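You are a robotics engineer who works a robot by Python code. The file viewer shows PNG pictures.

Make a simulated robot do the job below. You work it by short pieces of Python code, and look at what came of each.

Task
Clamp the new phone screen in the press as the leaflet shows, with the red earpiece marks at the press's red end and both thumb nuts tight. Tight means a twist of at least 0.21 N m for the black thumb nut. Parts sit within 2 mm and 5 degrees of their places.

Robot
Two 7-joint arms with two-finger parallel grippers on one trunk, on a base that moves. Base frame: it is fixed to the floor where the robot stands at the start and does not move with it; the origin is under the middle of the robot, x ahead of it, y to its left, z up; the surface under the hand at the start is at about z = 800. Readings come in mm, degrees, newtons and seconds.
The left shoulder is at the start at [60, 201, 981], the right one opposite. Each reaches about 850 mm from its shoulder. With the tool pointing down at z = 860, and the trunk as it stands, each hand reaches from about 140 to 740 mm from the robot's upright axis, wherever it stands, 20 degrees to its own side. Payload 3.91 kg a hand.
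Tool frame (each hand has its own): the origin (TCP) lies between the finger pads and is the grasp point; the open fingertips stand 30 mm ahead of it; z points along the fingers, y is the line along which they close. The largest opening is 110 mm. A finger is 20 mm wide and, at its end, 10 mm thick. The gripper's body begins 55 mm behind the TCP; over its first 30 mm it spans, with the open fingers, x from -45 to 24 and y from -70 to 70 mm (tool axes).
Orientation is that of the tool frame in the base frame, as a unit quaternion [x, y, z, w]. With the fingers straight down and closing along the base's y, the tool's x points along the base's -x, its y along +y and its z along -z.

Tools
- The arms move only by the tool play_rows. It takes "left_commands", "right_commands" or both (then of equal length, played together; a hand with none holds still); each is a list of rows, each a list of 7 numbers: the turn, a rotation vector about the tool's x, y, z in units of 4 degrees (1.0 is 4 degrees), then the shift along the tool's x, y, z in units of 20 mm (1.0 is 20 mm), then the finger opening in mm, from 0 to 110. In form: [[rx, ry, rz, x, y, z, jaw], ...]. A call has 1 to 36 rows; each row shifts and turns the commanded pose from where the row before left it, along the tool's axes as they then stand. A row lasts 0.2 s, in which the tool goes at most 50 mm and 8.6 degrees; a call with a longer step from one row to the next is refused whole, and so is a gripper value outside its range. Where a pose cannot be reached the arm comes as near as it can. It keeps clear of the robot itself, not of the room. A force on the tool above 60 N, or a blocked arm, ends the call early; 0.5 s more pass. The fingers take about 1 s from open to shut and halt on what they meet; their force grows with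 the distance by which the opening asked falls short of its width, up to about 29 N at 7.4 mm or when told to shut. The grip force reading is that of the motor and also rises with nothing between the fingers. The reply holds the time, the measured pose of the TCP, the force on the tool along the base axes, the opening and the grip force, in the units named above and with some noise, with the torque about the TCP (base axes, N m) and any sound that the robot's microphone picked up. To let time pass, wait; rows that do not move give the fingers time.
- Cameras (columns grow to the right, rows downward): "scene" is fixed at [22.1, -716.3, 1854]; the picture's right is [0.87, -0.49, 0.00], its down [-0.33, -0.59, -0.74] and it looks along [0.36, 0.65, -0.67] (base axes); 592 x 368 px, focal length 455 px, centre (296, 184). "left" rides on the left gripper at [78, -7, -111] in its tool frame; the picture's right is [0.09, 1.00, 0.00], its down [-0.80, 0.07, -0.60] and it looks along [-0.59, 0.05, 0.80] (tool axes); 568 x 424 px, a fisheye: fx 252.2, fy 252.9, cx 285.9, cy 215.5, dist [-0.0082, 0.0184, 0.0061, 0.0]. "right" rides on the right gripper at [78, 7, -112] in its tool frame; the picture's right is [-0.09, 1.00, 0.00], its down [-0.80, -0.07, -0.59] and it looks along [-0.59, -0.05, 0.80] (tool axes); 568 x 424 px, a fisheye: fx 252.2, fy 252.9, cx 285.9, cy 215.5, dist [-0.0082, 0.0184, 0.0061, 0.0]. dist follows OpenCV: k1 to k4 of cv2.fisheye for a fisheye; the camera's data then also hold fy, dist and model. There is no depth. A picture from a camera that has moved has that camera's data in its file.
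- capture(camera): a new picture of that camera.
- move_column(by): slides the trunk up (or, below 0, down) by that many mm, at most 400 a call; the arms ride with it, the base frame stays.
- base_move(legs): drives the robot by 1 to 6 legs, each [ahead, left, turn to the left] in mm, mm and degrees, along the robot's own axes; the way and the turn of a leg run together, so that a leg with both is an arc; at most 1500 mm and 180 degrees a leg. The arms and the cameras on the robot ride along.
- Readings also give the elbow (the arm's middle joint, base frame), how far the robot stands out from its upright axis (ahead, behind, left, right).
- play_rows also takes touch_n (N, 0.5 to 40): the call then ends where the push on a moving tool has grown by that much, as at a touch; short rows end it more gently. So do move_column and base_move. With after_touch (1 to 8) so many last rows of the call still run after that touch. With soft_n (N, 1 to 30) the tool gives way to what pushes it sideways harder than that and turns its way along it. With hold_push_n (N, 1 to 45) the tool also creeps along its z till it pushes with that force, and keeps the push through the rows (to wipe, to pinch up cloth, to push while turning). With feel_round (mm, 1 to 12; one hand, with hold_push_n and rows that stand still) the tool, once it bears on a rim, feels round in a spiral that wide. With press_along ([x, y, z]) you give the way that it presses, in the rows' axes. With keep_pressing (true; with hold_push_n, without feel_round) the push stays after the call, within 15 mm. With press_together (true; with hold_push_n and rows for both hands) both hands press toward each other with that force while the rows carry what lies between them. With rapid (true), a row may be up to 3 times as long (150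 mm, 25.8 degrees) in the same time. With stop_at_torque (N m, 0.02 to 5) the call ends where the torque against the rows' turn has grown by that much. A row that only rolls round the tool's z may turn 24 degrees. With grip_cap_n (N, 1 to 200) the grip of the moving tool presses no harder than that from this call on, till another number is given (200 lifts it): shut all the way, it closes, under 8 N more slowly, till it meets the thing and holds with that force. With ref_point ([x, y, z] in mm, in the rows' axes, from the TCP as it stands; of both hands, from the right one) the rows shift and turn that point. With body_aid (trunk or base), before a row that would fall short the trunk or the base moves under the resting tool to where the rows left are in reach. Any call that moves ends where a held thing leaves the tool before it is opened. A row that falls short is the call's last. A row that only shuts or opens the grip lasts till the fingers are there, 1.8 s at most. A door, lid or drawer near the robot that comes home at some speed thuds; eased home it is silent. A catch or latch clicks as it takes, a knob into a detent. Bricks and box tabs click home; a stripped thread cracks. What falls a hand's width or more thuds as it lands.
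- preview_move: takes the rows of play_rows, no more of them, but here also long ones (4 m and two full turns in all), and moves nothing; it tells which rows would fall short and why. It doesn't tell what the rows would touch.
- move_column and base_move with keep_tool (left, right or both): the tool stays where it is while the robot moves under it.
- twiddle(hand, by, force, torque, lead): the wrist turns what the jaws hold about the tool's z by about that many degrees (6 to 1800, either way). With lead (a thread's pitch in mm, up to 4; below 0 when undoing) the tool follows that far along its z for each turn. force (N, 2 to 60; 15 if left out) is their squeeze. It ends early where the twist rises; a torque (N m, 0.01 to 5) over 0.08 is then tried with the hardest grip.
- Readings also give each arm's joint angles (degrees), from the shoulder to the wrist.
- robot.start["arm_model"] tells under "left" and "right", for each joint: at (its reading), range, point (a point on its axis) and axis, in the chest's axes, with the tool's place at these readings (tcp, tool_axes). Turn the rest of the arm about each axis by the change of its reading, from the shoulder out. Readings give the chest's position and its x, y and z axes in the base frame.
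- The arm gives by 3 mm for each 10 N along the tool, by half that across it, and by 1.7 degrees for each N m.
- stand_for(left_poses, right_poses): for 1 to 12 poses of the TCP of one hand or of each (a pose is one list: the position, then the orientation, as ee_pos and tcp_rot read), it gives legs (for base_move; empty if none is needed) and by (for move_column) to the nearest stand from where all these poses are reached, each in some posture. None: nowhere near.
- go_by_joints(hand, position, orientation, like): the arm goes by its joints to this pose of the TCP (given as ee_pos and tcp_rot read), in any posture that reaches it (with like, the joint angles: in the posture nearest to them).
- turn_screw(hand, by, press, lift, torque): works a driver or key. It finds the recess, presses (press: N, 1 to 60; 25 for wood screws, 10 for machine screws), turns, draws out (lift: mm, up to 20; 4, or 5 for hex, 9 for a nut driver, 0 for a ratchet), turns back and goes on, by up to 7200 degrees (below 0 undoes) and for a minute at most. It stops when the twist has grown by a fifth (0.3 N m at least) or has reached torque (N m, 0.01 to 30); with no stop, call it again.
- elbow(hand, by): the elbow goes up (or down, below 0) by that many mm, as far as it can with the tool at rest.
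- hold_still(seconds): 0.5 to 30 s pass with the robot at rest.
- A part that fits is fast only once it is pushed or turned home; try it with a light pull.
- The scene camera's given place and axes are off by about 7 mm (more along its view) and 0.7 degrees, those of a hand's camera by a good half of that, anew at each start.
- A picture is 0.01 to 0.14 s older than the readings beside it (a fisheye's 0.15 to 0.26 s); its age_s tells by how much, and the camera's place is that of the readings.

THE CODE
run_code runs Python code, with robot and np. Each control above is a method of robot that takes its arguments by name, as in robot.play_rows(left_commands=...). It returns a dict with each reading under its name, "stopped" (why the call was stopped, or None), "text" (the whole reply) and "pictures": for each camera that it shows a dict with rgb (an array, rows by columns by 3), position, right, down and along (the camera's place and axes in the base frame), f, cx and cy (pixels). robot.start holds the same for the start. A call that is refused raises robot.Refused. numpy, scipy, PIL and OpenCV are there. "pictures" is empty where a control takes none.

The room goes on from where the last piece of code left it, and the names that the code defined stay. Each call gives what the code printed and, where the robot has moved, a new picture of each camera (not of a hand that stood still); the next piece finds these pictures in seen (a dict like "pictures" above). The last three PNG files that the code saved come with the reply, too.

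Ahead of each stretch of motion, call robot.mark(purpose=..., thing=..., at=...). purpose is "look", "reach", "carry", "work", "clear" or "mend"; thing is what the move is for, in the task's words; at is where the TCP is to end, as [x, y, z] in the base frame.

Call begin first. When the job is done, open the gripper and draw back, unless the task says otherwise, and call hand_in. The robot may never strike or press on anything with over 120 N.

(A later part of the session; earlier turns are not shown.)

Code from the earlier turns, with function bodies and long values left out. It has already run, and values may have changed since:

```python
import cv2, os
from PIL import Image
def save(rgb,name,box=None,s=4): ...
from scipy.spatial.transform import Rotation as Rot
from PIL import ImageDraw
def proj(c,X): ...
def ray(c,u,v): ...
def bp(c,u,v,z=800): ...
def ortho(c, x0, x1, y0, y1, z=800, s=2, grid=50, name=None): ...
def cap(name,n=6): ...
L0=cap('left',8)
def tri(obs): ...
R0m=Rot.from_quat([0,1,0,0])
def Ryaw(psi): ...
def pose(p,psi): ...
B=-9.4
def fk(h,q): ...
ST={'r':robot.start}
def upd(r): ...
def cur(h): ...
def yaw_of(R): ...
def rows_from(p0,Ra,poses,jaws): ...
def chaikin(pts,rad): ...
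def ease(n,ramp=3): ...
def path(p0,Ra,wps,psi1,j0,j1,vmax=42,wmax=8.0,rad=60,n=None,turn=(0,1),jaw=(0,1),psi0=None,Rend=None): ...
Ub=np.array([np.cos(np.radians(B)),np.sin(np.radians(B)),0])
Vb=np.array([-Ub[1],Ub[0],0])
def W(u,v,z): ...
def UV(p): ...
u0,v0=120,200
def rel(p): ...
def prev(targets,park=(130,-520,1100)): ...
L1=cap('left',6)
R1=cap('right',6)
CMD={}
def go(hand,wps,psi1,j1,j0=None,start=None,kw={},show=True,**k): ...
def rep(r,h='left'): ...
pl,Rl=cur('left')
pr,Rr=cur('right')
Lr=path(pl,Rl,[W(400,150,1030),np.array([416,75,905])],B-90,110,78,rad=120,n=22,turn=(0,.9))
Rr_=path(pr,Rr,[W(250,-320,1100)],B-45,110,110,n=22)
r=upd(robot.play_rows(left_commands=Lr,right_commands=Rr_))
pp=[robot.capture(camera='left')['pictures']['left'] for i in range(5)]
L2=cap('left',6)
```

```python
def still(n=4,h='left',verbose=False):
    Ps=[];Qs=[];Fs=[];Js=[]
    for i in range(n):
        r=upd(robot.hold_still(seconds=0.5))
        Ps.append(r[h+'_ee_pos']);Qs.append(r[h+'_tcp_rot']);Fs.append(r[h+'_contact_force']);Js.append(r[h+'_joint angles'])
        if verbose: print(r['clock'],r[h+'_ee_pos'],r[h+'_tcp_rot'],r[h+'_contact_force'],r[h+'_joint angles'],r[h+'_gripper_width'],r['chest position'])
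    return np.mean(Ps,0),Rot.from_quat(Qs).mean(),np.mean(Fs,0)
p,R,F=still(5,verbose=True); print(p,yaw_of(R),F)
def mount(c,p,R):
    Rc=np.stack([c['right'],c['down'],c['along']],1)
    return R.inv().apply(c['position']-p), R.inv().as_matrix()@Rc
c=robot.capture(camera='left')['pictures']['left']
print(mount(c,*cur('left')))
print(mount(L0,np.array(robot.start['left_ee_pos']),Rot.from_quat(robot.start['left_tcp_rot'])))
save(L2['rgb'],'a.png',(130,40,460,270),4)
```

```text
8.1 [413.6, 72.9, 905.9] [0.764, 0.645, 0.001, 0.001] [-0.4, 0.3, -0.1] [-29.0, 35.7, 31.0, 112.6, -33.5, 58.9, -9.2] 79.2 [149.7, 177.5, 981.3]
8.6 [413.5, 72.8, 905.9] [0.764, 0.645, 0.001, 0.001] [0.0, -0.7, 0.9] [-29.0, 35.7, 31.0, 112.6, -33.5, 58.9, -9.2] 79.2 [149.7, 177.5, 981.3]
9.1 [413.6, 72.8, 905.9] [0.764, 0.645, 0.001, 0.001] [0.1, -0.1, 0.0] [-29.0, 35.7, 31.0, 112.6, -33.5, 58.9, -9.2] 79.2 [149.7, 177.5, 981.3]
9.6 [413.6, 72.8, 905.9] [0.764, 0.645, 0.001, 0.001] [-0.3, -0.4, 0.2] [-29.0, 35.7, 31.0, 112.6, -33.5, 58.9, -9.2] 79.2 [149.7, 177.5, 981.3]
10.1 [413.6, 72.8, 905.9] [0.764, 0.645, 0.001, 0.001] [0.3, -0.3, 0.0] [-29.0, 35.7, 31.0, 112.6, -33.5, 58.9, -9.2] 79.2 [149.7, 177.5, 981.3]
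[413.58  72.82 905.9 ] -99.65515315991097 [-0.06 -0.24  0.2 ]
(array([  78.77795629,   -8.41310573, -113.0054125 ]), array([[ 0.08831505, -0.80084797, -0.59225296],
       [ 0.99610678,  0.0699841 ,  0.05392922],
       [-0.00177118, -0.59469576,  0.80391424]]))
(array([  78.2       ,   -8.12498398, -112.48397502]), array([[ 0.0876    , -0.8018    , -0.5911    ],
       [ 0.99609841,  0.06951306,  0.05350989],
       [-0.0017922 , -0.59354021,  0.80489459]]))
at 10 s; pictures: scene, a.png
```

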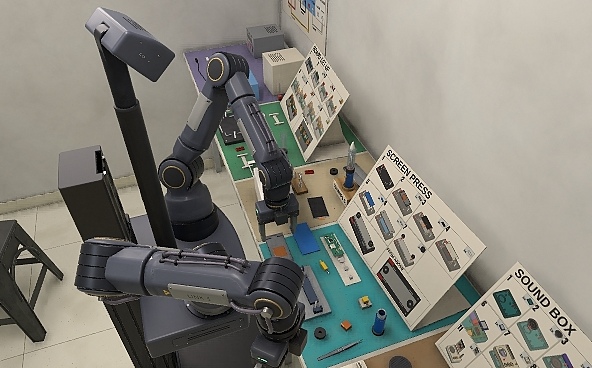

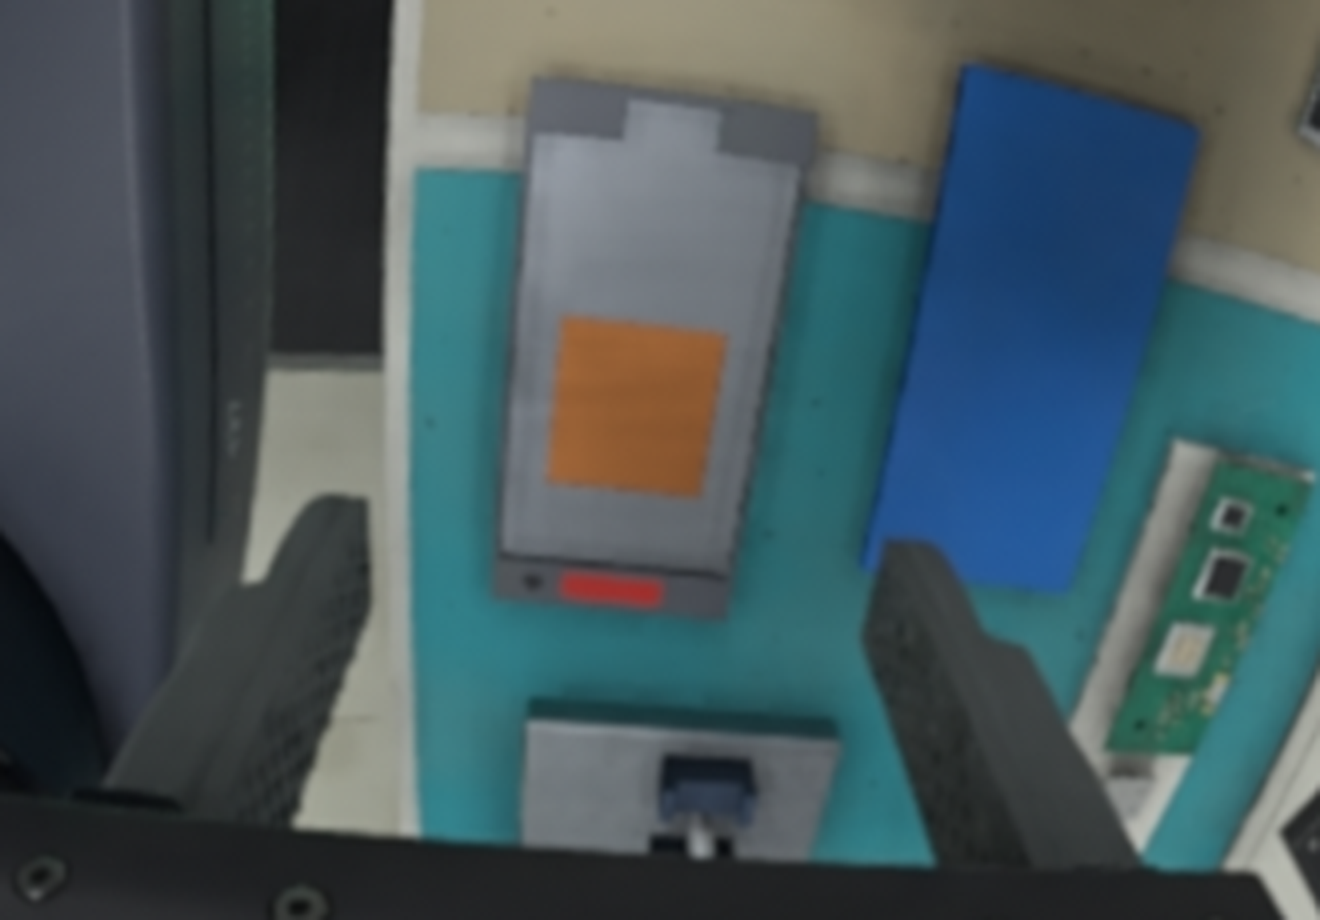

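```python
V={}
def view(name,h='left',n=6):
    c=cap(h,n); p,R=cur(h); c['tp']=p; c['tR']=R; c['w']=ST['r'][h+'_gripper_width']; V[name]=c
    return c
L0['tp']=np.array(robot.start['left_ee_pos']);L0['tR']=Rot.from_quat(robot.start['left_tcp_rot']);L0['w']=110.1;V['L0']=L0
L1['tp']=np.array([612.9,576.3,1098.4]);L1['tR']=Rot.from_quat([0.081,0.997,-0.001,-0.002]);L1['w']=110.1;V['L1']=L1
L2=view('L2')
for k,c in V.items(): print(k,mount(c,c['tp'],c['tR'])[0].round(2))
def crop(c,u,v,rad=22,s=12,pts=None,gain=1.0):
    u0,v0=int(round(u))-rad,int(round(v))-rad
    M=np.float32([[s,0,-(u0-.5)*s-.5],[0,s,-(v0-.5)*s-.5]])
    im=cv2.warpAffine(np.clip(c['rgb'].astype(float)*gain,0,255).astype(np.uint8),M,((2*rad+1)*s,(2*rad+1)*s),flags=cv2.INTER_CUBIC)
    I=Image.fromarray(im);D=ImageDraw.Draw(I)
    for a in range(u0,u0+2*rad+1):
        if a%5==0: x=(a-u0+.5)*s; D.line([x,0,x,8],fill=(255,255,0)); D.text((x-8,9),str(a),fill=(255,255,0))
    for a in range(v0,v0+2*rad+1):
        if a%5==0: y=(a-v0+.5)*s; D.line([0,y,8,y],fill=(255,255,0)); D.text((9,y-5),str(a),fill=(255,255,0))
    if pts is not None:
        for a,b in pts:
            x=(a-u0+.5)*s;y=(b-v0+.5)*s; D.ellipse([x-2,y-2,x+2,y+2],fill=(255,0,0))
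    return I
def sheet(ims,name,cols=2):
    w=max(i.width for i in ims);h=max(i.height for i in ims);rows=(len(ims)+cols-1)//cols
    S=Image.new('RGB',(w*cols,h*rows))
    for k,i in enumerate(ims): S.paste(i,((k%cols)*w,(k//cols)*h))
    S.save(name)
ims=[]
for c in (L1,L2):
    for sg in (-1,1):
        pts=[proj(c,c['tp']+c['tR'].apply([x,sg*(c['w']/2+dy),30])) for x,dy in ((10,0),(-10,0),(10,10))]
        print(np.round(pts,1))
        m=np.mean(pts,0); ims.append(crop(c,*m,rad=26,s=11,pts=pts,gain=1.5))
sheet(ims,'a.png')
```

```text
L0 [  78.2    -8.12 -112.48]
L1 [  79.12   -7.36 -112.38]
L2 [  78.78   -8.41 -113.01]
[[202.  164.3]
 [204.4 191. ]
 [187.6 163.8]]
[[370.8 177.7]
 [363.5 202.8]
 [384.2 179.4]]
[[226.7 164.4]
 [227.6 191.4]
 [211.5 163.8]]
[[350.  174.3]
 [343.7 200.1]
 [364.2 176. ]]
at 10 s; pictures: a.png
```

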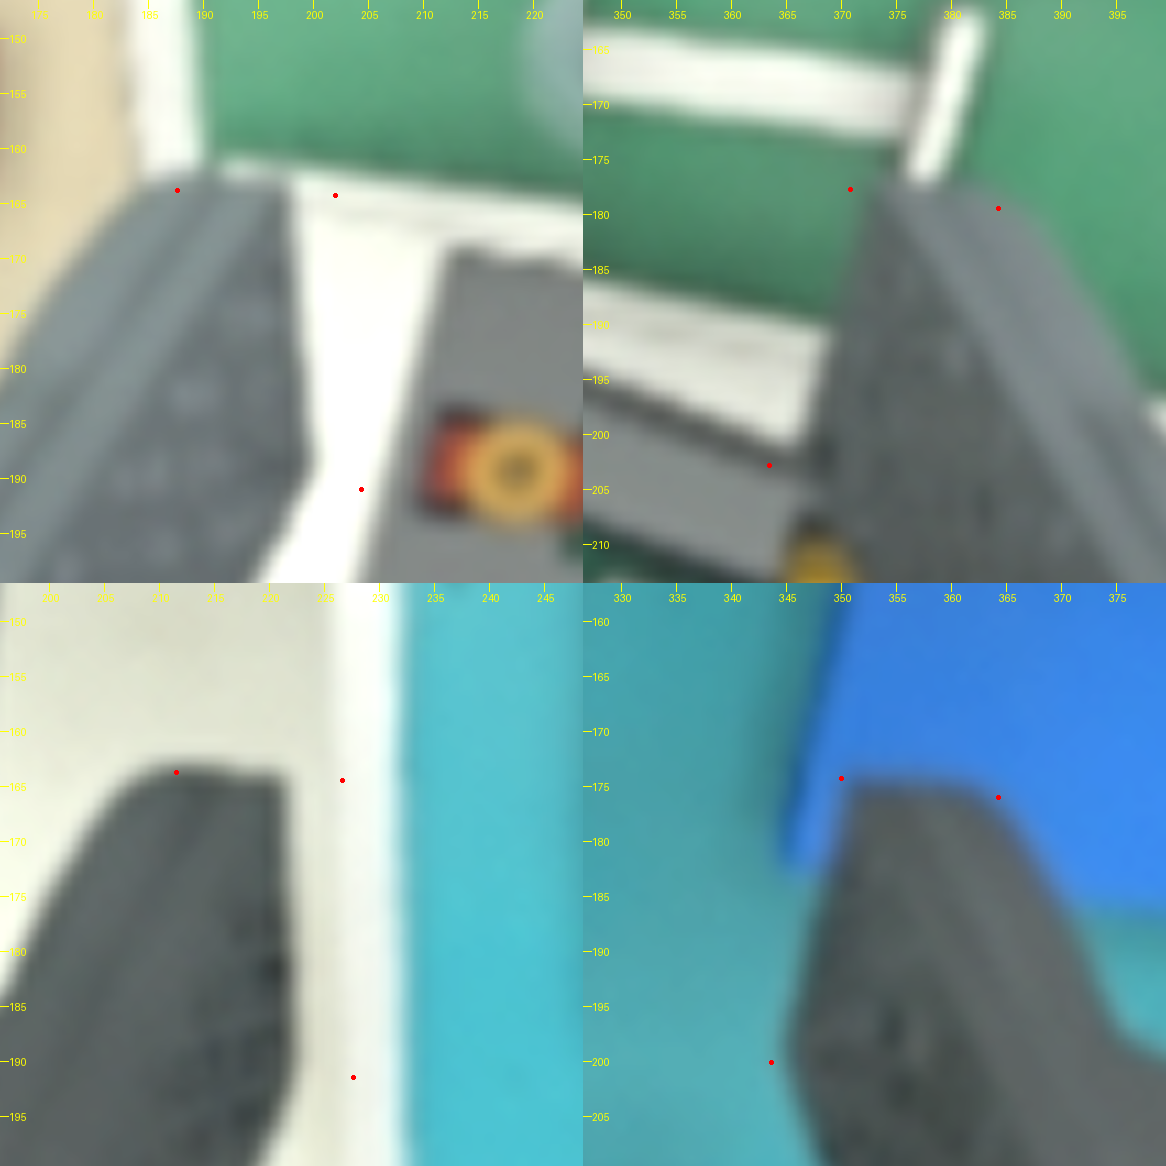

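```python
robot.mark(purpose='reach',thing='phone frame',at=[417,84,846])
r=go('left',[np.array([417.2,84,846])],-101.0,72,vmax=20)
c=view('L3'); print(mount(c,c['tp'],c['tR'])[0].round(2), r['chest position'])
ortho(c,360,480,0,170,z=805,s=7,grid=10,name='a.png')
save(c['rgb'],'b.png',(150,0,450,260),4)
```

```text
t 11.9 stop None | p [416.5, 85.2, 847.3] yaw -100.55 tilt [ 0.23 -0.1 ] F [-0.3, 0.6, 0.7] T [-0.03, -0.02, -0.02] w 71.6 g 0.0
    ["left joints allow a turn about the tool's z of: [190.0, -240.0]"]
[  77.67   -6.72 -111.21] [149.8, 177.5, 981.3]
at 12 s; pictures: scene, left, a.png, b.png
```

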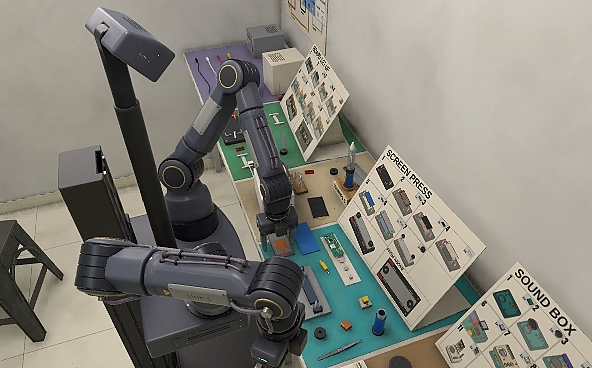

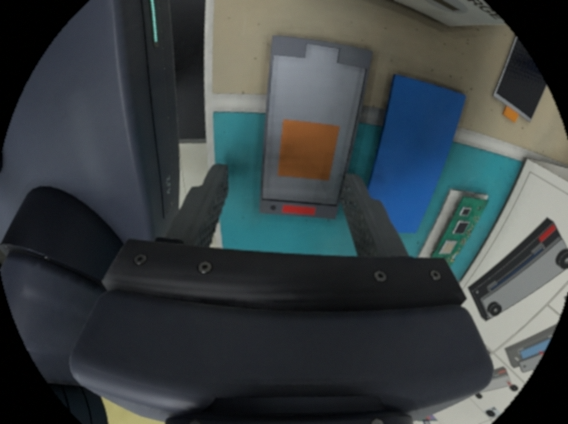

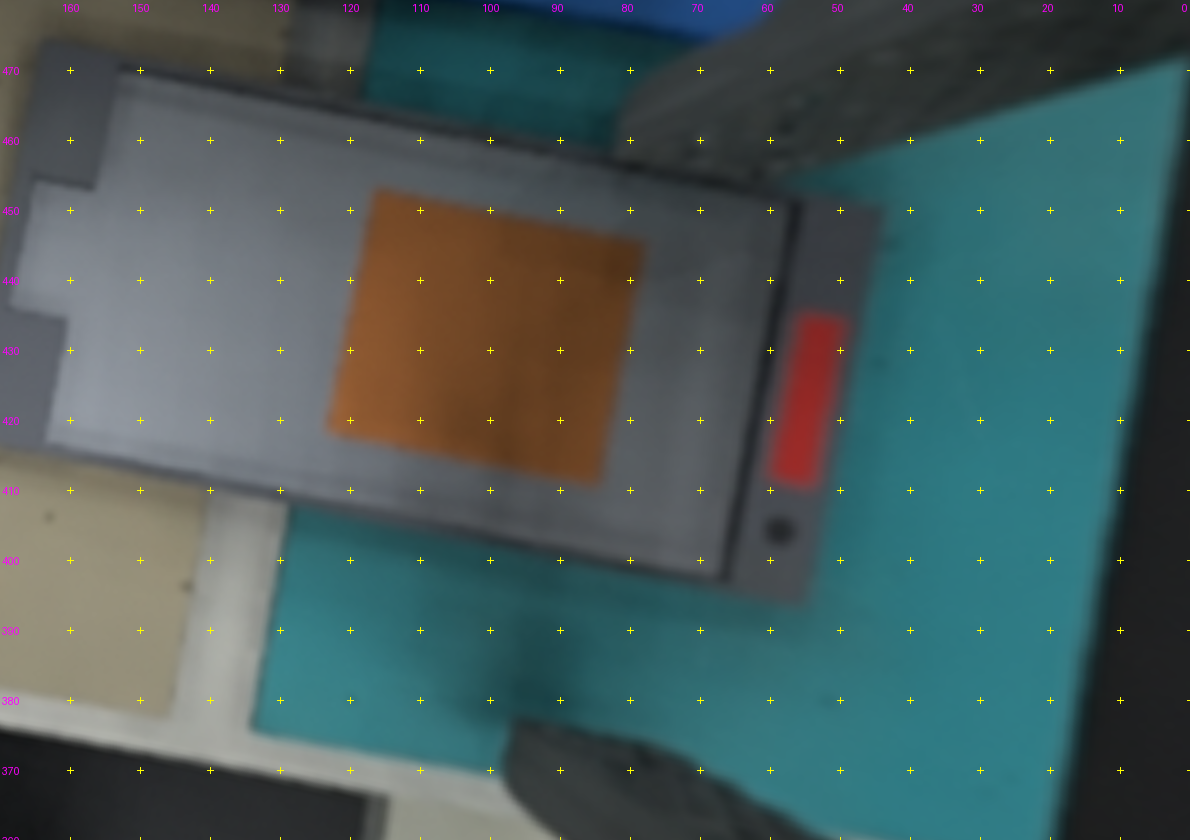

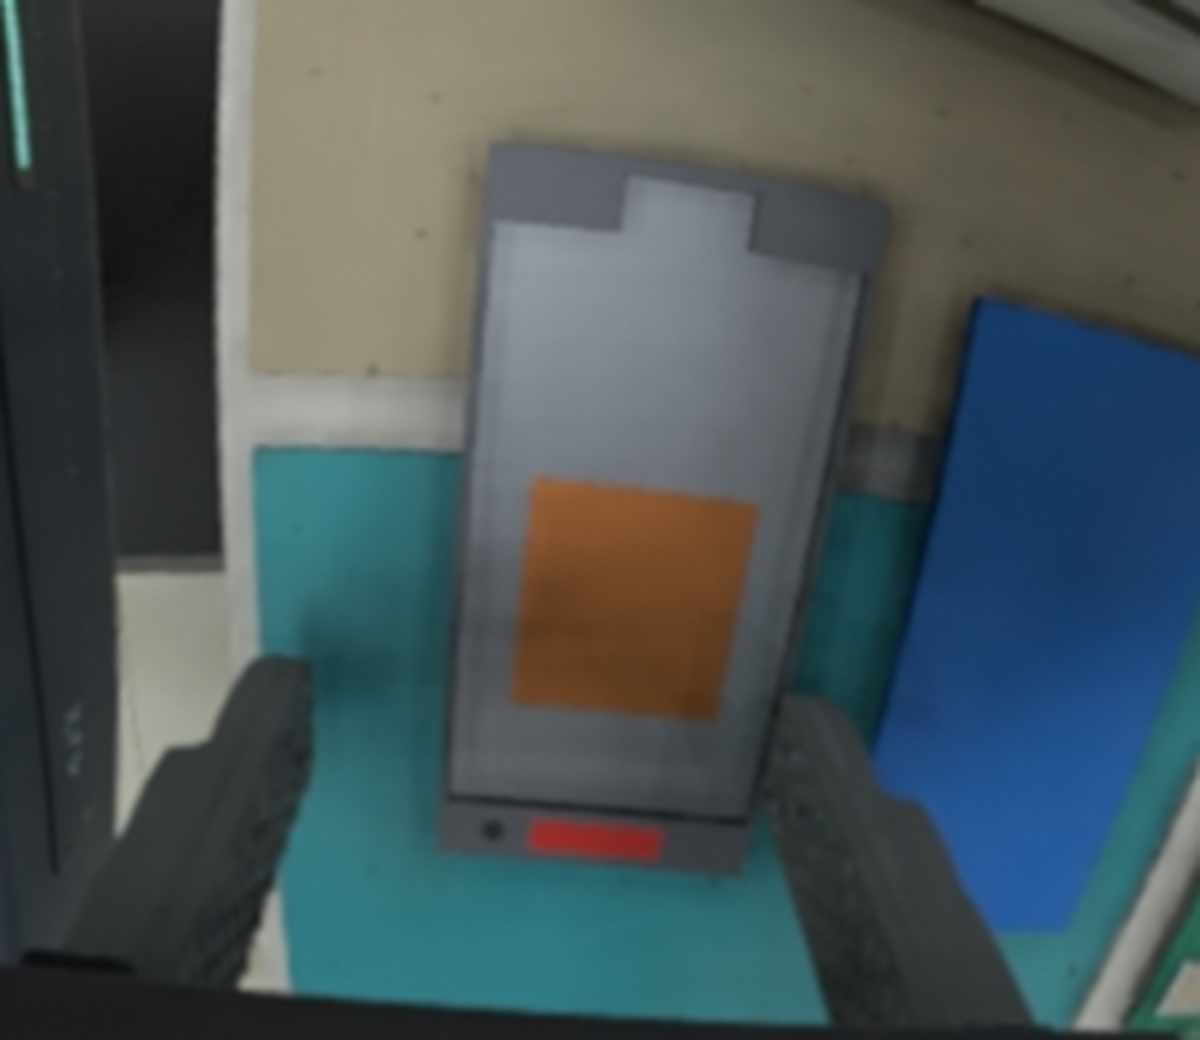

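```python
from scipy.optimize import least_squares
from scipy.ndimage import gaussian_filter1d, map_coordinates
def sample(c,X):
    uv=proj(c,X); f=c.get('_f')
    if f is None:
        f=c['_f']=c['rgb'].astype(np.float32)
    sh=uv.shape[:-1]; uv=uv.reshape(-1,2).astype(np.float32)
    out=np.stack([map_coordinates(f[...,k],[uv[:,1],uv[:,0]],order=3,mode='nearest') for k in range(3)],-1)
    return out.reshape(sh+(3,))
def edge(c,a,b,rng=2.0,nseg=4,pol=0,ch=None):
    # edge from a to b (3D); returns points on the found edge. normal = left of a->b
    a=np.array(a,float);b=np.array(b,float);d=b-a;L=np.linalg.norm(d);d/=L;n=np.array([-d[1],d[0],0])
    t=np.arange(-rng-1,rng+1.001,0.05); m=max(3,int(L/nseg/0.7)); s=(np.arange(nseg*m)+.5)/(nseg*m)*L
    I=sample(c,a+s[:,None,None]*d+t[None,:,None]*n).reshape(nseg,m,len(t),3).mean(1)
    G=gaussian_filter1d(I,5,axis=1,order=1)
    if ch is not None: g=G@np.array(ch,float)
    elif pol: g=pol*G.sum(-1)
    else: g=np.linalg.norm(G,axis=-1)
    g[:,np.abs(t)>rng]=-1e9
    k=g.argmax(1); sm=s.reshape(nseg,m).mean(1)
    return a+sm[:,None]*d+t[k][:,None]*n, t[k], g.max(1)
def rectfit(c,cx,cy,ang,L,Wd,z,rng=2.0,spans=None,it=3,pol=0,ch=None,fix=(),verbose=True):
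    # ang: heading of long axis. sides: 0:+W side,1:-W side,2:+L end,3:-L end ; spans: list of (side,from,to) in mm
    x=np.array([cx,cy,ang,L,Wd],float)
    for i in range(it):
        e1=np.array([np.cos(np.radians(x[2])),np.sin(np.radians(x[2])),0]);e2=np.array([-e1[1],e1[0],0]);C=np.array([x[0],x[1],z])
        sp=spans or [(0,-x[3]/2+4,x[3]/2-4),(1,-x[3]/2+4,x[3]/2-4),(2,-x[4]/2+4,x[4]/2-4),(3,-x[4]/2+4,x[4]/2-4)]
        obs=[]
        for sd,f,t in sp:
            if sd==0: a,b=C+e2*x[4]/2+e1*f,C+e2*x[4]/2+e1*t
            if sd==1: a,b=C-e2*x[4]/2+e1*t,C-e2*x[4]/2+e1*f
            if sd==2: a,b=C+e1*x[3]/2+e2*t,C+e1*x[3]/2+e2*f
            if sd==3: a,b=C-e1*x[3]/2+e2*f,C-e1*x[3]/2+e2*t
            pts,_,g=edge(c,a,b,rng if i==0 else min(rng,1.2),max(2,int((t-f)/10)),pol,ch)
            obs+=[(sd,p) for p in pts]
        x0=x.copy()
        def res(x):
            e1=np.array([np.cos(np.radians(x[2])),np.sin(np.radians(x[2]))]);e2=np.array([-e1[1],e1[0]]);o=[]
            for sd,p in obs:
                d=p[:2]-x[:2]; o.append([d@e2-x[4]/2,-d@e2-x[4]/2,d@e1-x[3]/2,-d@e1-x[3]/2][sd])
            return np.r_[o,[(x[k]-x0[k])*(100 if k in fix else .01) for k in range(5)]]
        s=least_squares(res,x,loss='soft_l1',f_scale=.2);x=s.x
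    if verbose: print('rect',x.round(2),'rms %.2f'%np.sqrt(np.mean(s.fun[:-5]**2)))
    return x
L3=V['L3']
for z in (802,805):
    print(z)
    rectfit(L3,432.2,100.2,79.7,39,35.3,z)   # copper patch
    rectfit(L2,415,74.5,79,39,35.3,z,rng=3)
    rectfit(L3,433.5,110,79.7,123,58,z,spans=[(0,-10,55),(1,-55,55),(2,-25,25),(3,-25,25)])
for z in (800,803):
    rectfit(L2,508,84,80,124,58,z,rng=3,spans=[(0,-55,55),(1,-45,55),(2,-25,25),(3,-5,25)],ch=[0,1,-1])
    rectfit(L3,508,84,80,124,58,z,rng=3,spans=[(0,-55,55),(1,-10,55),(2,-25,25),(3,5,25)],ch=[0,1,-1])
ortho(L2,350,560,0,210,z=800,s=5,grid=10,name='a.png')
ortho(L3,350,560,0,210,z=800,s=5,grid=10,name='b.png')
```

```text
802
rect [431.94  99.36  78.71  40.39  36.28] rms 0.03
rect [414.7   73.21  78.62  40.45  36.42] rms 0.05
rect [434.11 110.35  78.64 126.06  55.09] rms 0.34
805
rect [431.79 100.58  78.69  39.62  35.58] rms 0.03
rect [414.77  74.29  78.67  39.9   35.93] rms 0.05
rect [433.03 111.49  78.77 123.63  55.85] rms 0.59
rect [508.26  83.17  79.96 125.15  59.87] rms 0.32
rect [509.44  84.05  80.19 123.54  59.86] rms 0.31
rect [507.02  84.09  79.96 123.45  59.04] rms 0.32
rect [507.58  83.69  80.34 124.96  58.67] rms 0.45
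at 12 s; pictures: a.png, b.png
```

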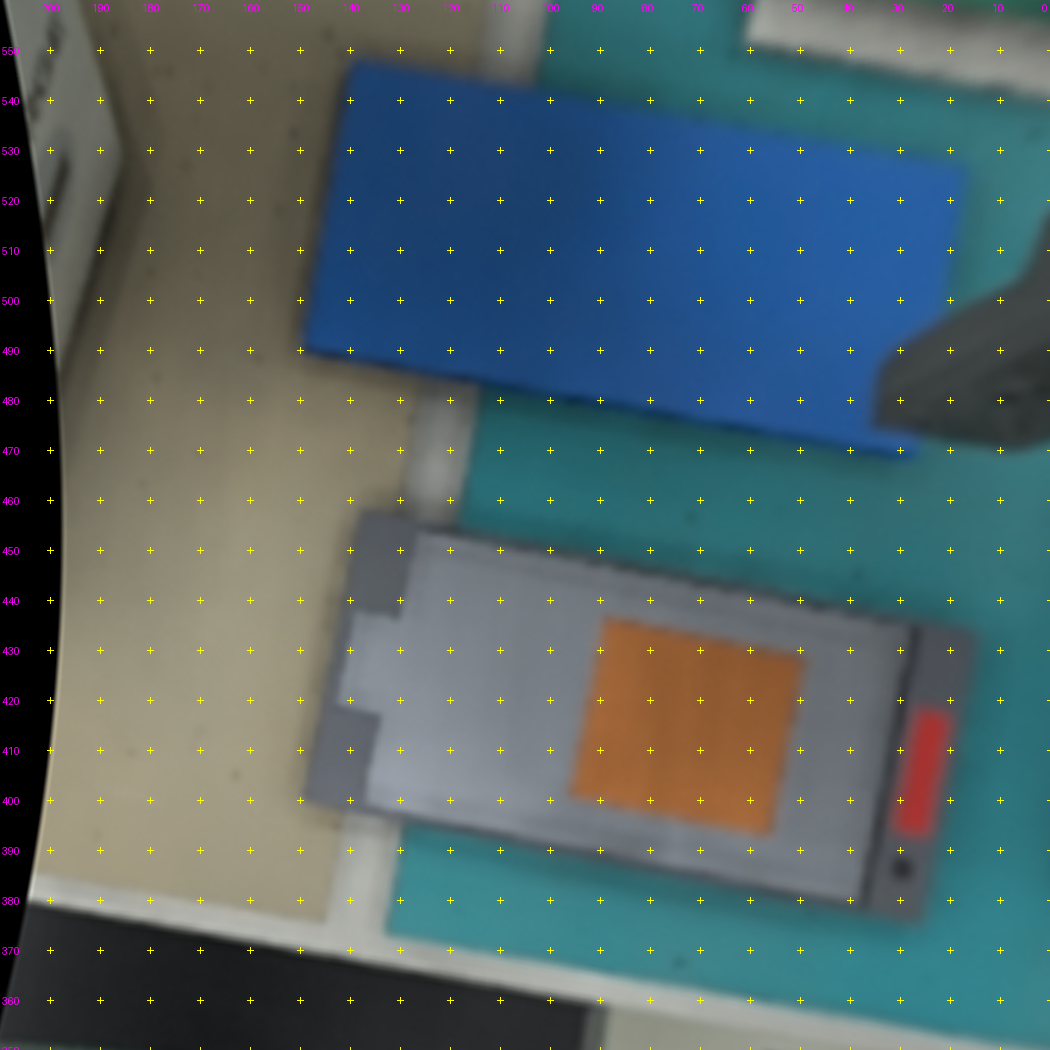

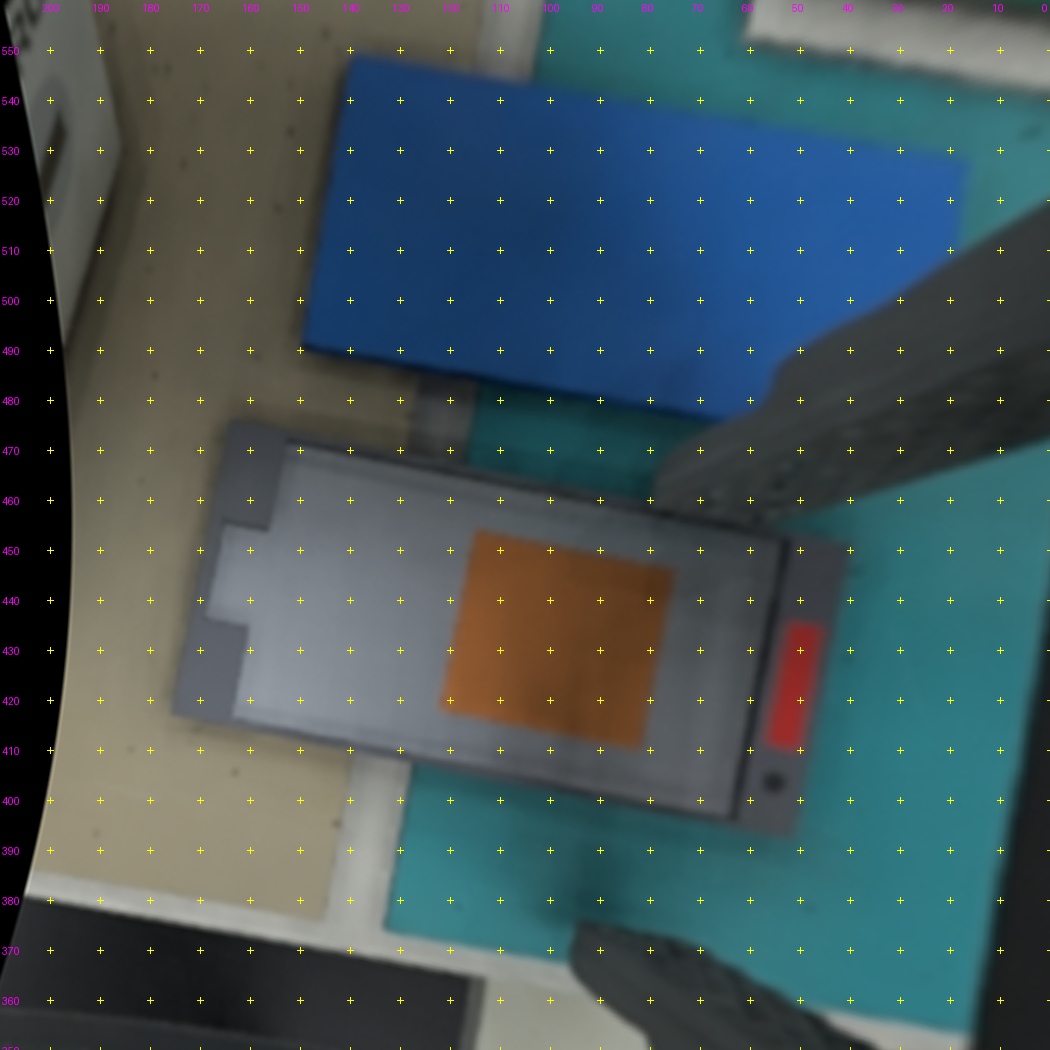

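```python
robot.mark(purpose='reach',thing='phone frame',at=[434,111,831])
r=go('left',[np.array([433.8,110.8,846]),np.array([433.8,110.8,840.5])],-101.3,65,vmax=12,rad=6)
c=view('L4'); print(mount(c,c['tp'],c['tR'])[0].round(2), r['chest position'])
rectfit(c,431.9,100,78.7,40,36,803.5)
def tpt(c,x): return c['tp']+c['tR'].apply(x)
ortho(c,380,500,40,190,z=805,s=7,grid=10,name='a.png')
```

```text
t 14.1 stop None | p [434.8, 110.5, 840.4] yaw -101.61 tilt [0.02 0.16] F [0.3, -0.3, 0.1] T [0.05, 0.03, -0.03] w 65.0 g 0.2
    ["left joints allow a turn about the tool's z of: [180.0, -250.0]"]
[  78.06   -7.73 -112.58] [149.8, 177.6, 981.4]
rect [431.48  98.12  78.79  40.35  36.18] rms 0.05
at 14 s; pictures: scene, left, a.png
```

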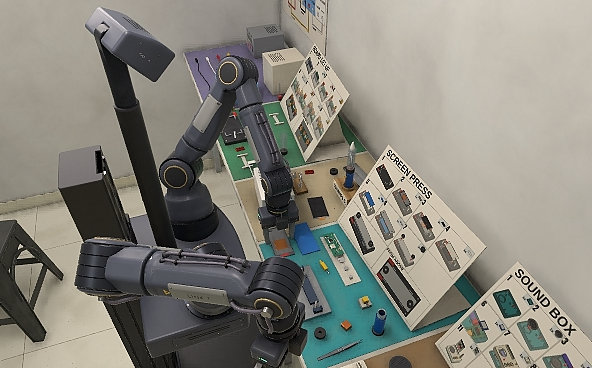

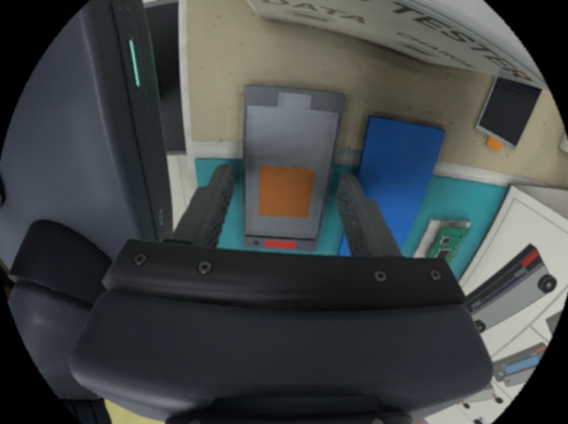

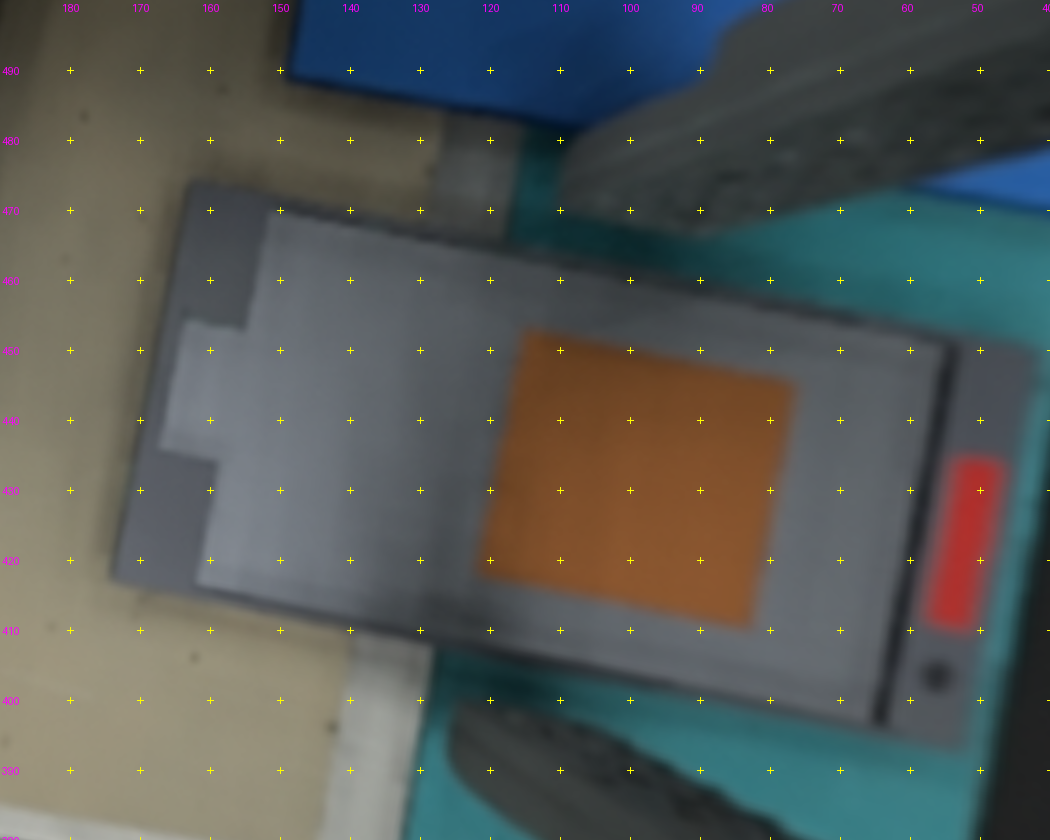

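```python
def orthoarr(c,x0,x1,y0,y1,z,s):
    xs=x1-(np.arange(int((x1-x0)*s))+.5)/s; ys=y1-(np.arange(int((y1-y0)*s))+.5)/s
    X,Y=np.meshgrid(xs,ys,indexing='ij'); uv=proj(c,np.stack([X,Y,np.full_like(X,z)],-1)).astype(np.float32)
    return cv2.remap(c['rgb'].astype(np.float32),uv[...,0],uv[...,1],cv2.INTER_CUBIC),uv
def patch(c,X,half,s):
    t=np.arange(-int(half*s),int(half*s)+1)/s; A,Bq=np.meshgrid(t,t,indexing='ij')
    uv=proj(c,np.stack([X[0]+A,X[1]+Bq,np.full_like(A,X[2])],-1)).astype(np.float32)
    return cv2.remap(c['rgb'].astype(np.float32),uv[...,0],uv[...,1],cv2.INTER_CUBIC)
def hp(a,sig):
    a=np.log(np.clip(a,0,None)+20); return (cv2.GaussianBlur(a,(0,0),1.5)-cv2.GaussianBlur(a,(0,0),sig)).astype(np.float32)
def match(ca,cb,X,half=6,srch=4,s=4):
    X=np.array(X,float); m=int(4*s)
    a=hp(patch(ca,X,half+4,s),2*s)[m:-m,m:-m]; b=hp(patch(cb,X,half+srch+4,s),2*s)[m:-m,m:-m]
    R=cv2.matchTemplate(b,a,cv2.TM_CCOEFF_NORMED); i,j=np.unravel_index(R.argmax(),R.shape)
    if i in(0,R.shape[0]-1) or j in (0,R.shape[1]-1): return None,0
    Hs=np.array([[R[i+1,j]+R[i-1,j]-2*R[i,j],(R[i+1,j+1]+R[i-1,j-1]-R[i+1,j-1]-R[i-1,j+1])/4],[0,R[i,j+1]+R[i,j-1]-2*R[i,j]]]);Hs[1,0]=Hs[0,1]
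    g=np.array([R[i+1,j]-R[i-1,j],R[i,j+1]-R[i,j-1]])/2; d=-np.linalg.solve(Hs,g)
    off=(np.array([i,j])+np.clip(d,-1,1)-(R.shape[0]-1)/2)/s
    return X+np.r_[off,0],R[i,j]
L4=V['L4']
feats={'teal':(374.5,133,800),'tan':(376.5,145,800),'sp1':(405.5,163,800),'sp2':(518.5,154.5,800),'sp3':(533.5,151.5,800),'sp4':(395.5,142.5,800),
'padA':(490,148.5,803),'padB':(547,138,803),'padC':(525.5,18.5,803),'cuA':(453,116,803.5),'cuB':(445.5,77,803.5),'cuC':(410.5,84,803.5),'cuD':(418,123,803.5),'lens':(404,58,805),'notch':(453.5,156.5,805),'notch2':(435,160.5,805),'card':(551,59.5,800),'flex':(600,125,802),'disp':(577,137,802),'speck5':(485,179,800),'tape':(543,103,800),'hole':(553,-8,812)}
for k,X in feats.items():
    o=[]
    for cb in (L2,L4):
        Y,q=match(L3,cb,X); o.append(('%6.2f %6.2f q%.2f'%(*(Y-X)[:2],q)) if Y is not None else 'none')
    print('%-8s'%k,X,o)
```

```text
teal     (374.5, 133, 800) [' -1.06  -0.34 q0.97', ' -0.57  -1.61 q0.81']
tan      (376.5, 145, 800) [' -1.04  -0.00 q0.98', ' -0.58  -1.50 q0.99']
sp1      (405.5, 163, 800) [' -0.52  -0.13 q0.73', ' -1.00  -1.57 q0.83']
sp2      (518.5, 154.5, 800) [' -0.49  -0.15 q0.92', '  0.13  -1.51 q0.91']
sp3      (533.5, 151.5, 800) [' -0.26  -0.27 q0.93', '  0.39  -1.45 q0.91']
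sp4      (395.5, 142.5, 800) ['none', ' -0.75  -1.43 q0.90']
padA     (490, 148.5, 803) [' -0.07  -0.42 q0.93', '  0.29  -1.23 q0.92']
padB     (547, 138, 803) [' -0.46  -0.48 q0.97', '  0.40  -1.60 q0.92']
padC     (525.5, 18.5, 803) [' -0.52  -0.98 q0.79', 'none']
cuA      (453, 116, 803.5) ['none', ' -0.15  -1.69 q0.93']
cuB      (445.5, 77, 803.5) ['none', ' -0.25  -1.85 q0.92']
cuC      (410.5, 84, 803.5) ['none', ' -0.69  -1.85 q0.98']
cuD      (418, 123, 803.5) ['none', ' -0.51  -1.56 q0.86']
lens     (404, 58, 805) ['none', ' -0.71  -2.36 q0.94']
notch    (453.5, 156.5, 805) ['  3.70  -3.14 q0.20', '  0.38  -1.41 q0.90']
notch2   (435, 160.5, 805) ['none', ' -0.43  -1.51 q0.98']
card     (551, 59.5, 800) [' -0.91   0.12 q0.96', '  0.33  -2.76 q0.97']
flex     (600, 125, 802) ['  0.10  -0.79 q0.98', '  1.02  -1.35 q0.97']
disp     (577, 137, 802) ['  0.25  -0.64 q0.99', '  0.81  -1.64 q0.98']
speck5   (485, 179, 800) [' -0.41  -0.42 q0.71', ' -0.18  -1.38 q0.77']
tape     (543, 103, 800) [' -1.01  -0.54 q0.94', '  0.20  -1.56 q0.95']
hole     (553, -8, 812) ['none', 'none']
at 14 s; pictures: none, as the robot has not moved
```

```python
MT0=np.array([78.2,-7.3,-111.8])
def mount_R0():
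    Ms=[mount(c,c['tp'],c['tR'])[1] for c in V.values()]
    return Rot.from_matrix(np.mean(Ms,0))
MR0=mount_R0()
MOUNT={'t':MT0.copy(),'R':MR0}
def camat(c,p,R,mt=None,mR=None):
    mt=MOUNT['t'] if mt is None else mt; mR=MOUNT['R'] if mR is None else mR
    d=dict(c); m=(R*mR).as_matrix(); d['position']=p+R.apply(mt); d['right'],d['down'],d['along']=m[:,0],m[:,1],m[:,2]; d['tp']=np.array(p,float); d['tR']=R
    return d
OBS=[]
for k,X in feats.items():
    o=[('L3',proj(L3,X))]
    for nm in ('L2','L4'):
        if nm=='L2' and k in('cuA','cuB','cuC','cuD','lens','notch','notch2'): continue
        Y,q=match(L3,V[nm],X)
        if Y is not None and q>.8: o.append((nm,proj(V[nm],Y)))
    if len(o)>1: OBS.append((k,np.array(X,float),o))
names=['L2','L3','L4']
def unpack(x):
    cs={}
    for i,n in enumerate(names):
        d=x[6*i:6*i+6]; cs[n]=camat(V[n],V[n]['tp']+d[:3],Rot.from_rotvec(np.radians(d[3:]))*V[n]['tR'])
    return cs,x[6*len(names):].reshape(-1,3)
def res(x):
    cs,Xs=unpack(x); o=[]
    for (k,X0,ob),X in zip(OBS,Xs):
        for n,uv in ob: o+=list((proj(cs[n],X)-uv)/.2)
        o.append((X[2]-X0[2])/(.3 if X0[2]==800 else 1.5))
    for i in range(len(names)): o+=list(x[6*i:6*i+3]/1.0)+list(x[6*i+3:6*i+6]/.3)
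    return np.array(o)
x0=np.r_[np.zeros(6*len(names)),np.array([o[1] for o in OBS]).ravel()]
s=least_squares(res,x0,loss='soft_l1'); cs,Xs=unpack(s.x); print('cost',s.cost,len(s.fun))
def desc(p,R): y=yaw_of(R); return np.r_[p,y,np.degrees((Ryaw(y).inv()*R).as_rotvec())[:2]].round(2)
for n in names: print(n,'read',desc(V[n]['tp'],V[n]['tR']),'BA',desc(cs[n]['tp'],cs[n]['tR']), 'camgiven', (V[n]['position']-V[n]['tR'].apply(MT0)).round(2))
def applyd(p,R,pa,Ra,pb,Rb): return p+R.apply(Ra.inv().apply(np.array(pb)-pa)), R*Ra.inv()*Rb
a=applyd(cs['L2']['tp'],cs['L2']['tR'],L2['tp'],L2['tR'],[417.2,84,846],Ryaw(-101)); print('cmd L3',desc(*a))
b=applyd(*a,L3['tp'],L3['tR'],[433.8,110.8,840.5],Ryaw(-101.3)); print('cmd L4',desc(*b))
for o,X in zip(OBS,Xs): print(o[0],X.round(2))
```

```text
cost 19.04260380566339 133
L2 read [ 4.136e+02  7.280e+01  9.059e+02 -9.966e+01 -1.600e-01  1.000e-02] BA [ 4.1346e+02  7.3220e+01  9.0634e+02 -9.9600e+01 -3.8000e-01 -9.0000e-02] camgiven [412.6   73.56 907.1 ]
L3 read [ 4.1650e+02  8.5200e+01  8.4730e+02 -1.0055e+02  2.3000e-01 -1.0000e-01] BA [ 4.1693e+02  8.3970e+01  8.4665e+02 -1.0063e+02  3.2000e-01  1.4000e-01] camgiven [416.97  84.57 846.71]
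L4 read [ 4.3480e+02  1.1050e+02  8.4040e+02 -1.0161e+02  2.0000e-02  1.6000e-01] BA [ 4.3454e+02  1.1093e+02  8.4038e+02 -1.0160e+02  2.4000e-01  1.9000e-01] camgiven [434.35 110.45 841.18]
cmd L3 [ 4.1726e+02  8.4270e+01  8.4642e+02 -1.0095e+02 -2.2000e-01 -1.0000e-01]
cmd L4 [ 4.3478e+02  1.0974e+02  8.3972e+02 -1.0170e+02 -4.6000e-01  1.0000e-02]
teal [374.52 132.37 799.91]
tan [376.53 144.47 799.98]
sp1 [405.35 162.38 800.17]
sp2 [518.57 153.86 800.07]
sp3 [533.74 150.85 799.97]
sp4 [395.44 141.98 799.99]
padA [490.92 147.69 801.35]
padB [547.18 137.26 802.91]
cuA [453.15 115.23 803.09]
cuB [445.57  76.11 802.93]
cuC [410.43  83.46 803.5 ]
cuD [417.98 122.33 803.18]
lens [404.06  57.88 805.66]
notch [454.03 155.8  804.1 ]
notch2 [435.05 159.9  805.36]
card [550.64  59.02 800.21]
flex [602.13 123.82 800.21]
disp [578.07 136.04 801.19]
tape [542.95 102.35 799.93]
at 14 s; pictures: none, as the robot has not moved
```

```python
np.set_printoptions(suppress=True,precision=3,linewidth=160)
def trows(d,n,j,rot=(0,0,0)): return [[rot[0]/4/n,rot[1]/4/n,rot[2]/4/n,d[0]/20/n,d[1]/20/n,d[2]/20/n,j] for i in range(n)]
def play(rows,h='left',**kw):
    rows=[[float(x) for x in r] for r in rows]
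    r=upd(robot.play_rows(**{h+'_commands':rows},**kw)); CMD[h+'j']=rows[-1][6]; rep(r,h); return r
r=play(trows((-1.5,0,6),2,65)+trows((0,0,9),6,65),touch_n=2.5)
c=view('L5'); print(mount(c,c['tp'],c['tR'])[0].round(2))
save(c['rgb'],'a.png',(190,60,400,260),5)
```

```text
t 15.9 stop stopped in row 7 (left hand): the force on the tool changed by as much as was asked; the commanded pose now lies on the row's line, as far along as the tool got | p [433.6, 108.8, 830.2] yaw -101.61 tilt [-0.07  0.09] F [0.6, -0.7, 2.1] T [-0.03, -0.02, -0.03] w 65.0 g 0.0
    ["left joints allow a turn about the tool's z of: [180.0, -260.0]", "stopped in row 7 (left hand): the force on the tool changed by as much as was asked; the commanded pose now lies on the row's line, as far along as the tool got"]
[  77.81   -6.1  -112.89]
at 16 s; pictures: scene, left, a.png
```

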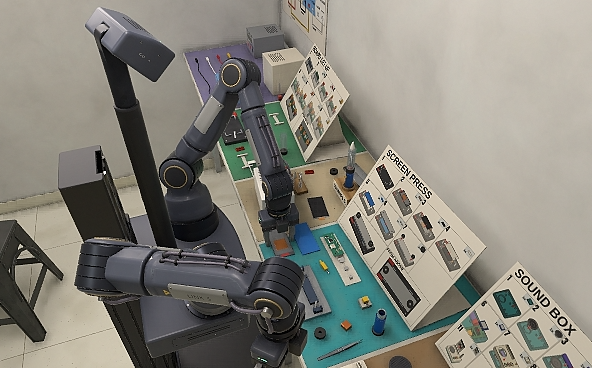

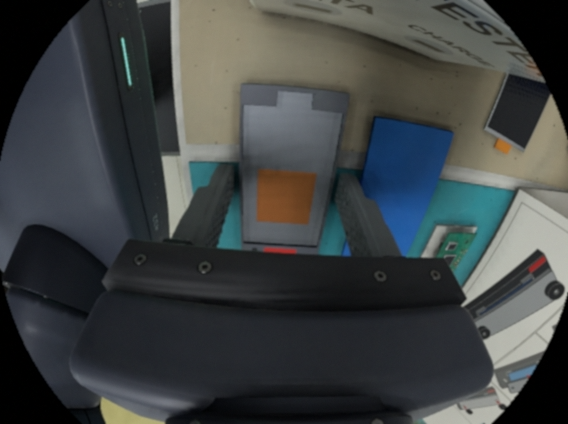

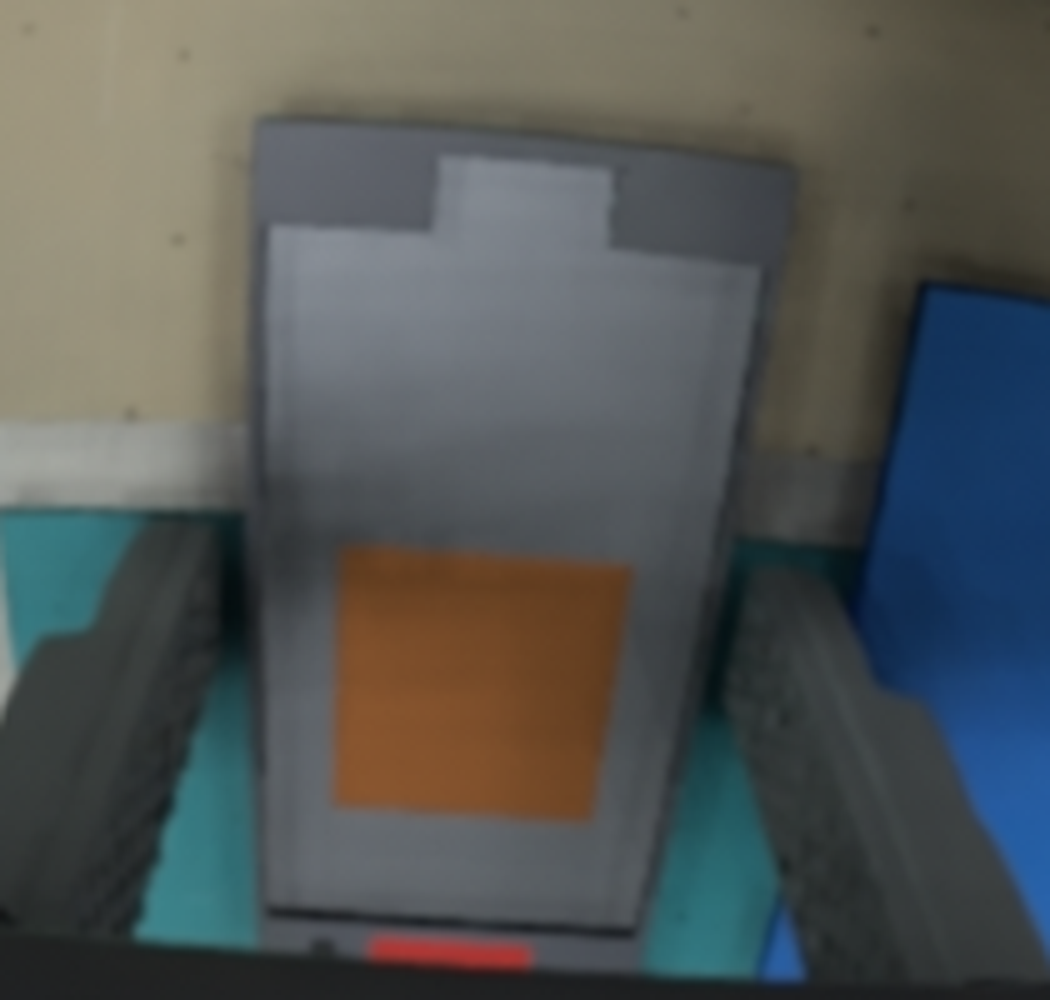

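```python
r=play(trows((0,0,-1.2),1,65)+trows((0,0,0),1,45),grip_cap_n=16)
c=view('L6')
save(c['rgb'],'a.png',(190,60,400,260),5)
```

```text
t 17.1 stop None | p [433.9, 108.5, 831.6] yaw -101.61 tilt [-0.06  0.25] F [0.5, 0.4, 1.0] T [0.03, 0.01, -0.05] w 57.5 g 14.2
    ["left joints allow a turn about the tool's z of: [180.0, -260.0]"]
at 17 s; pictures: scene, left, a.png
```

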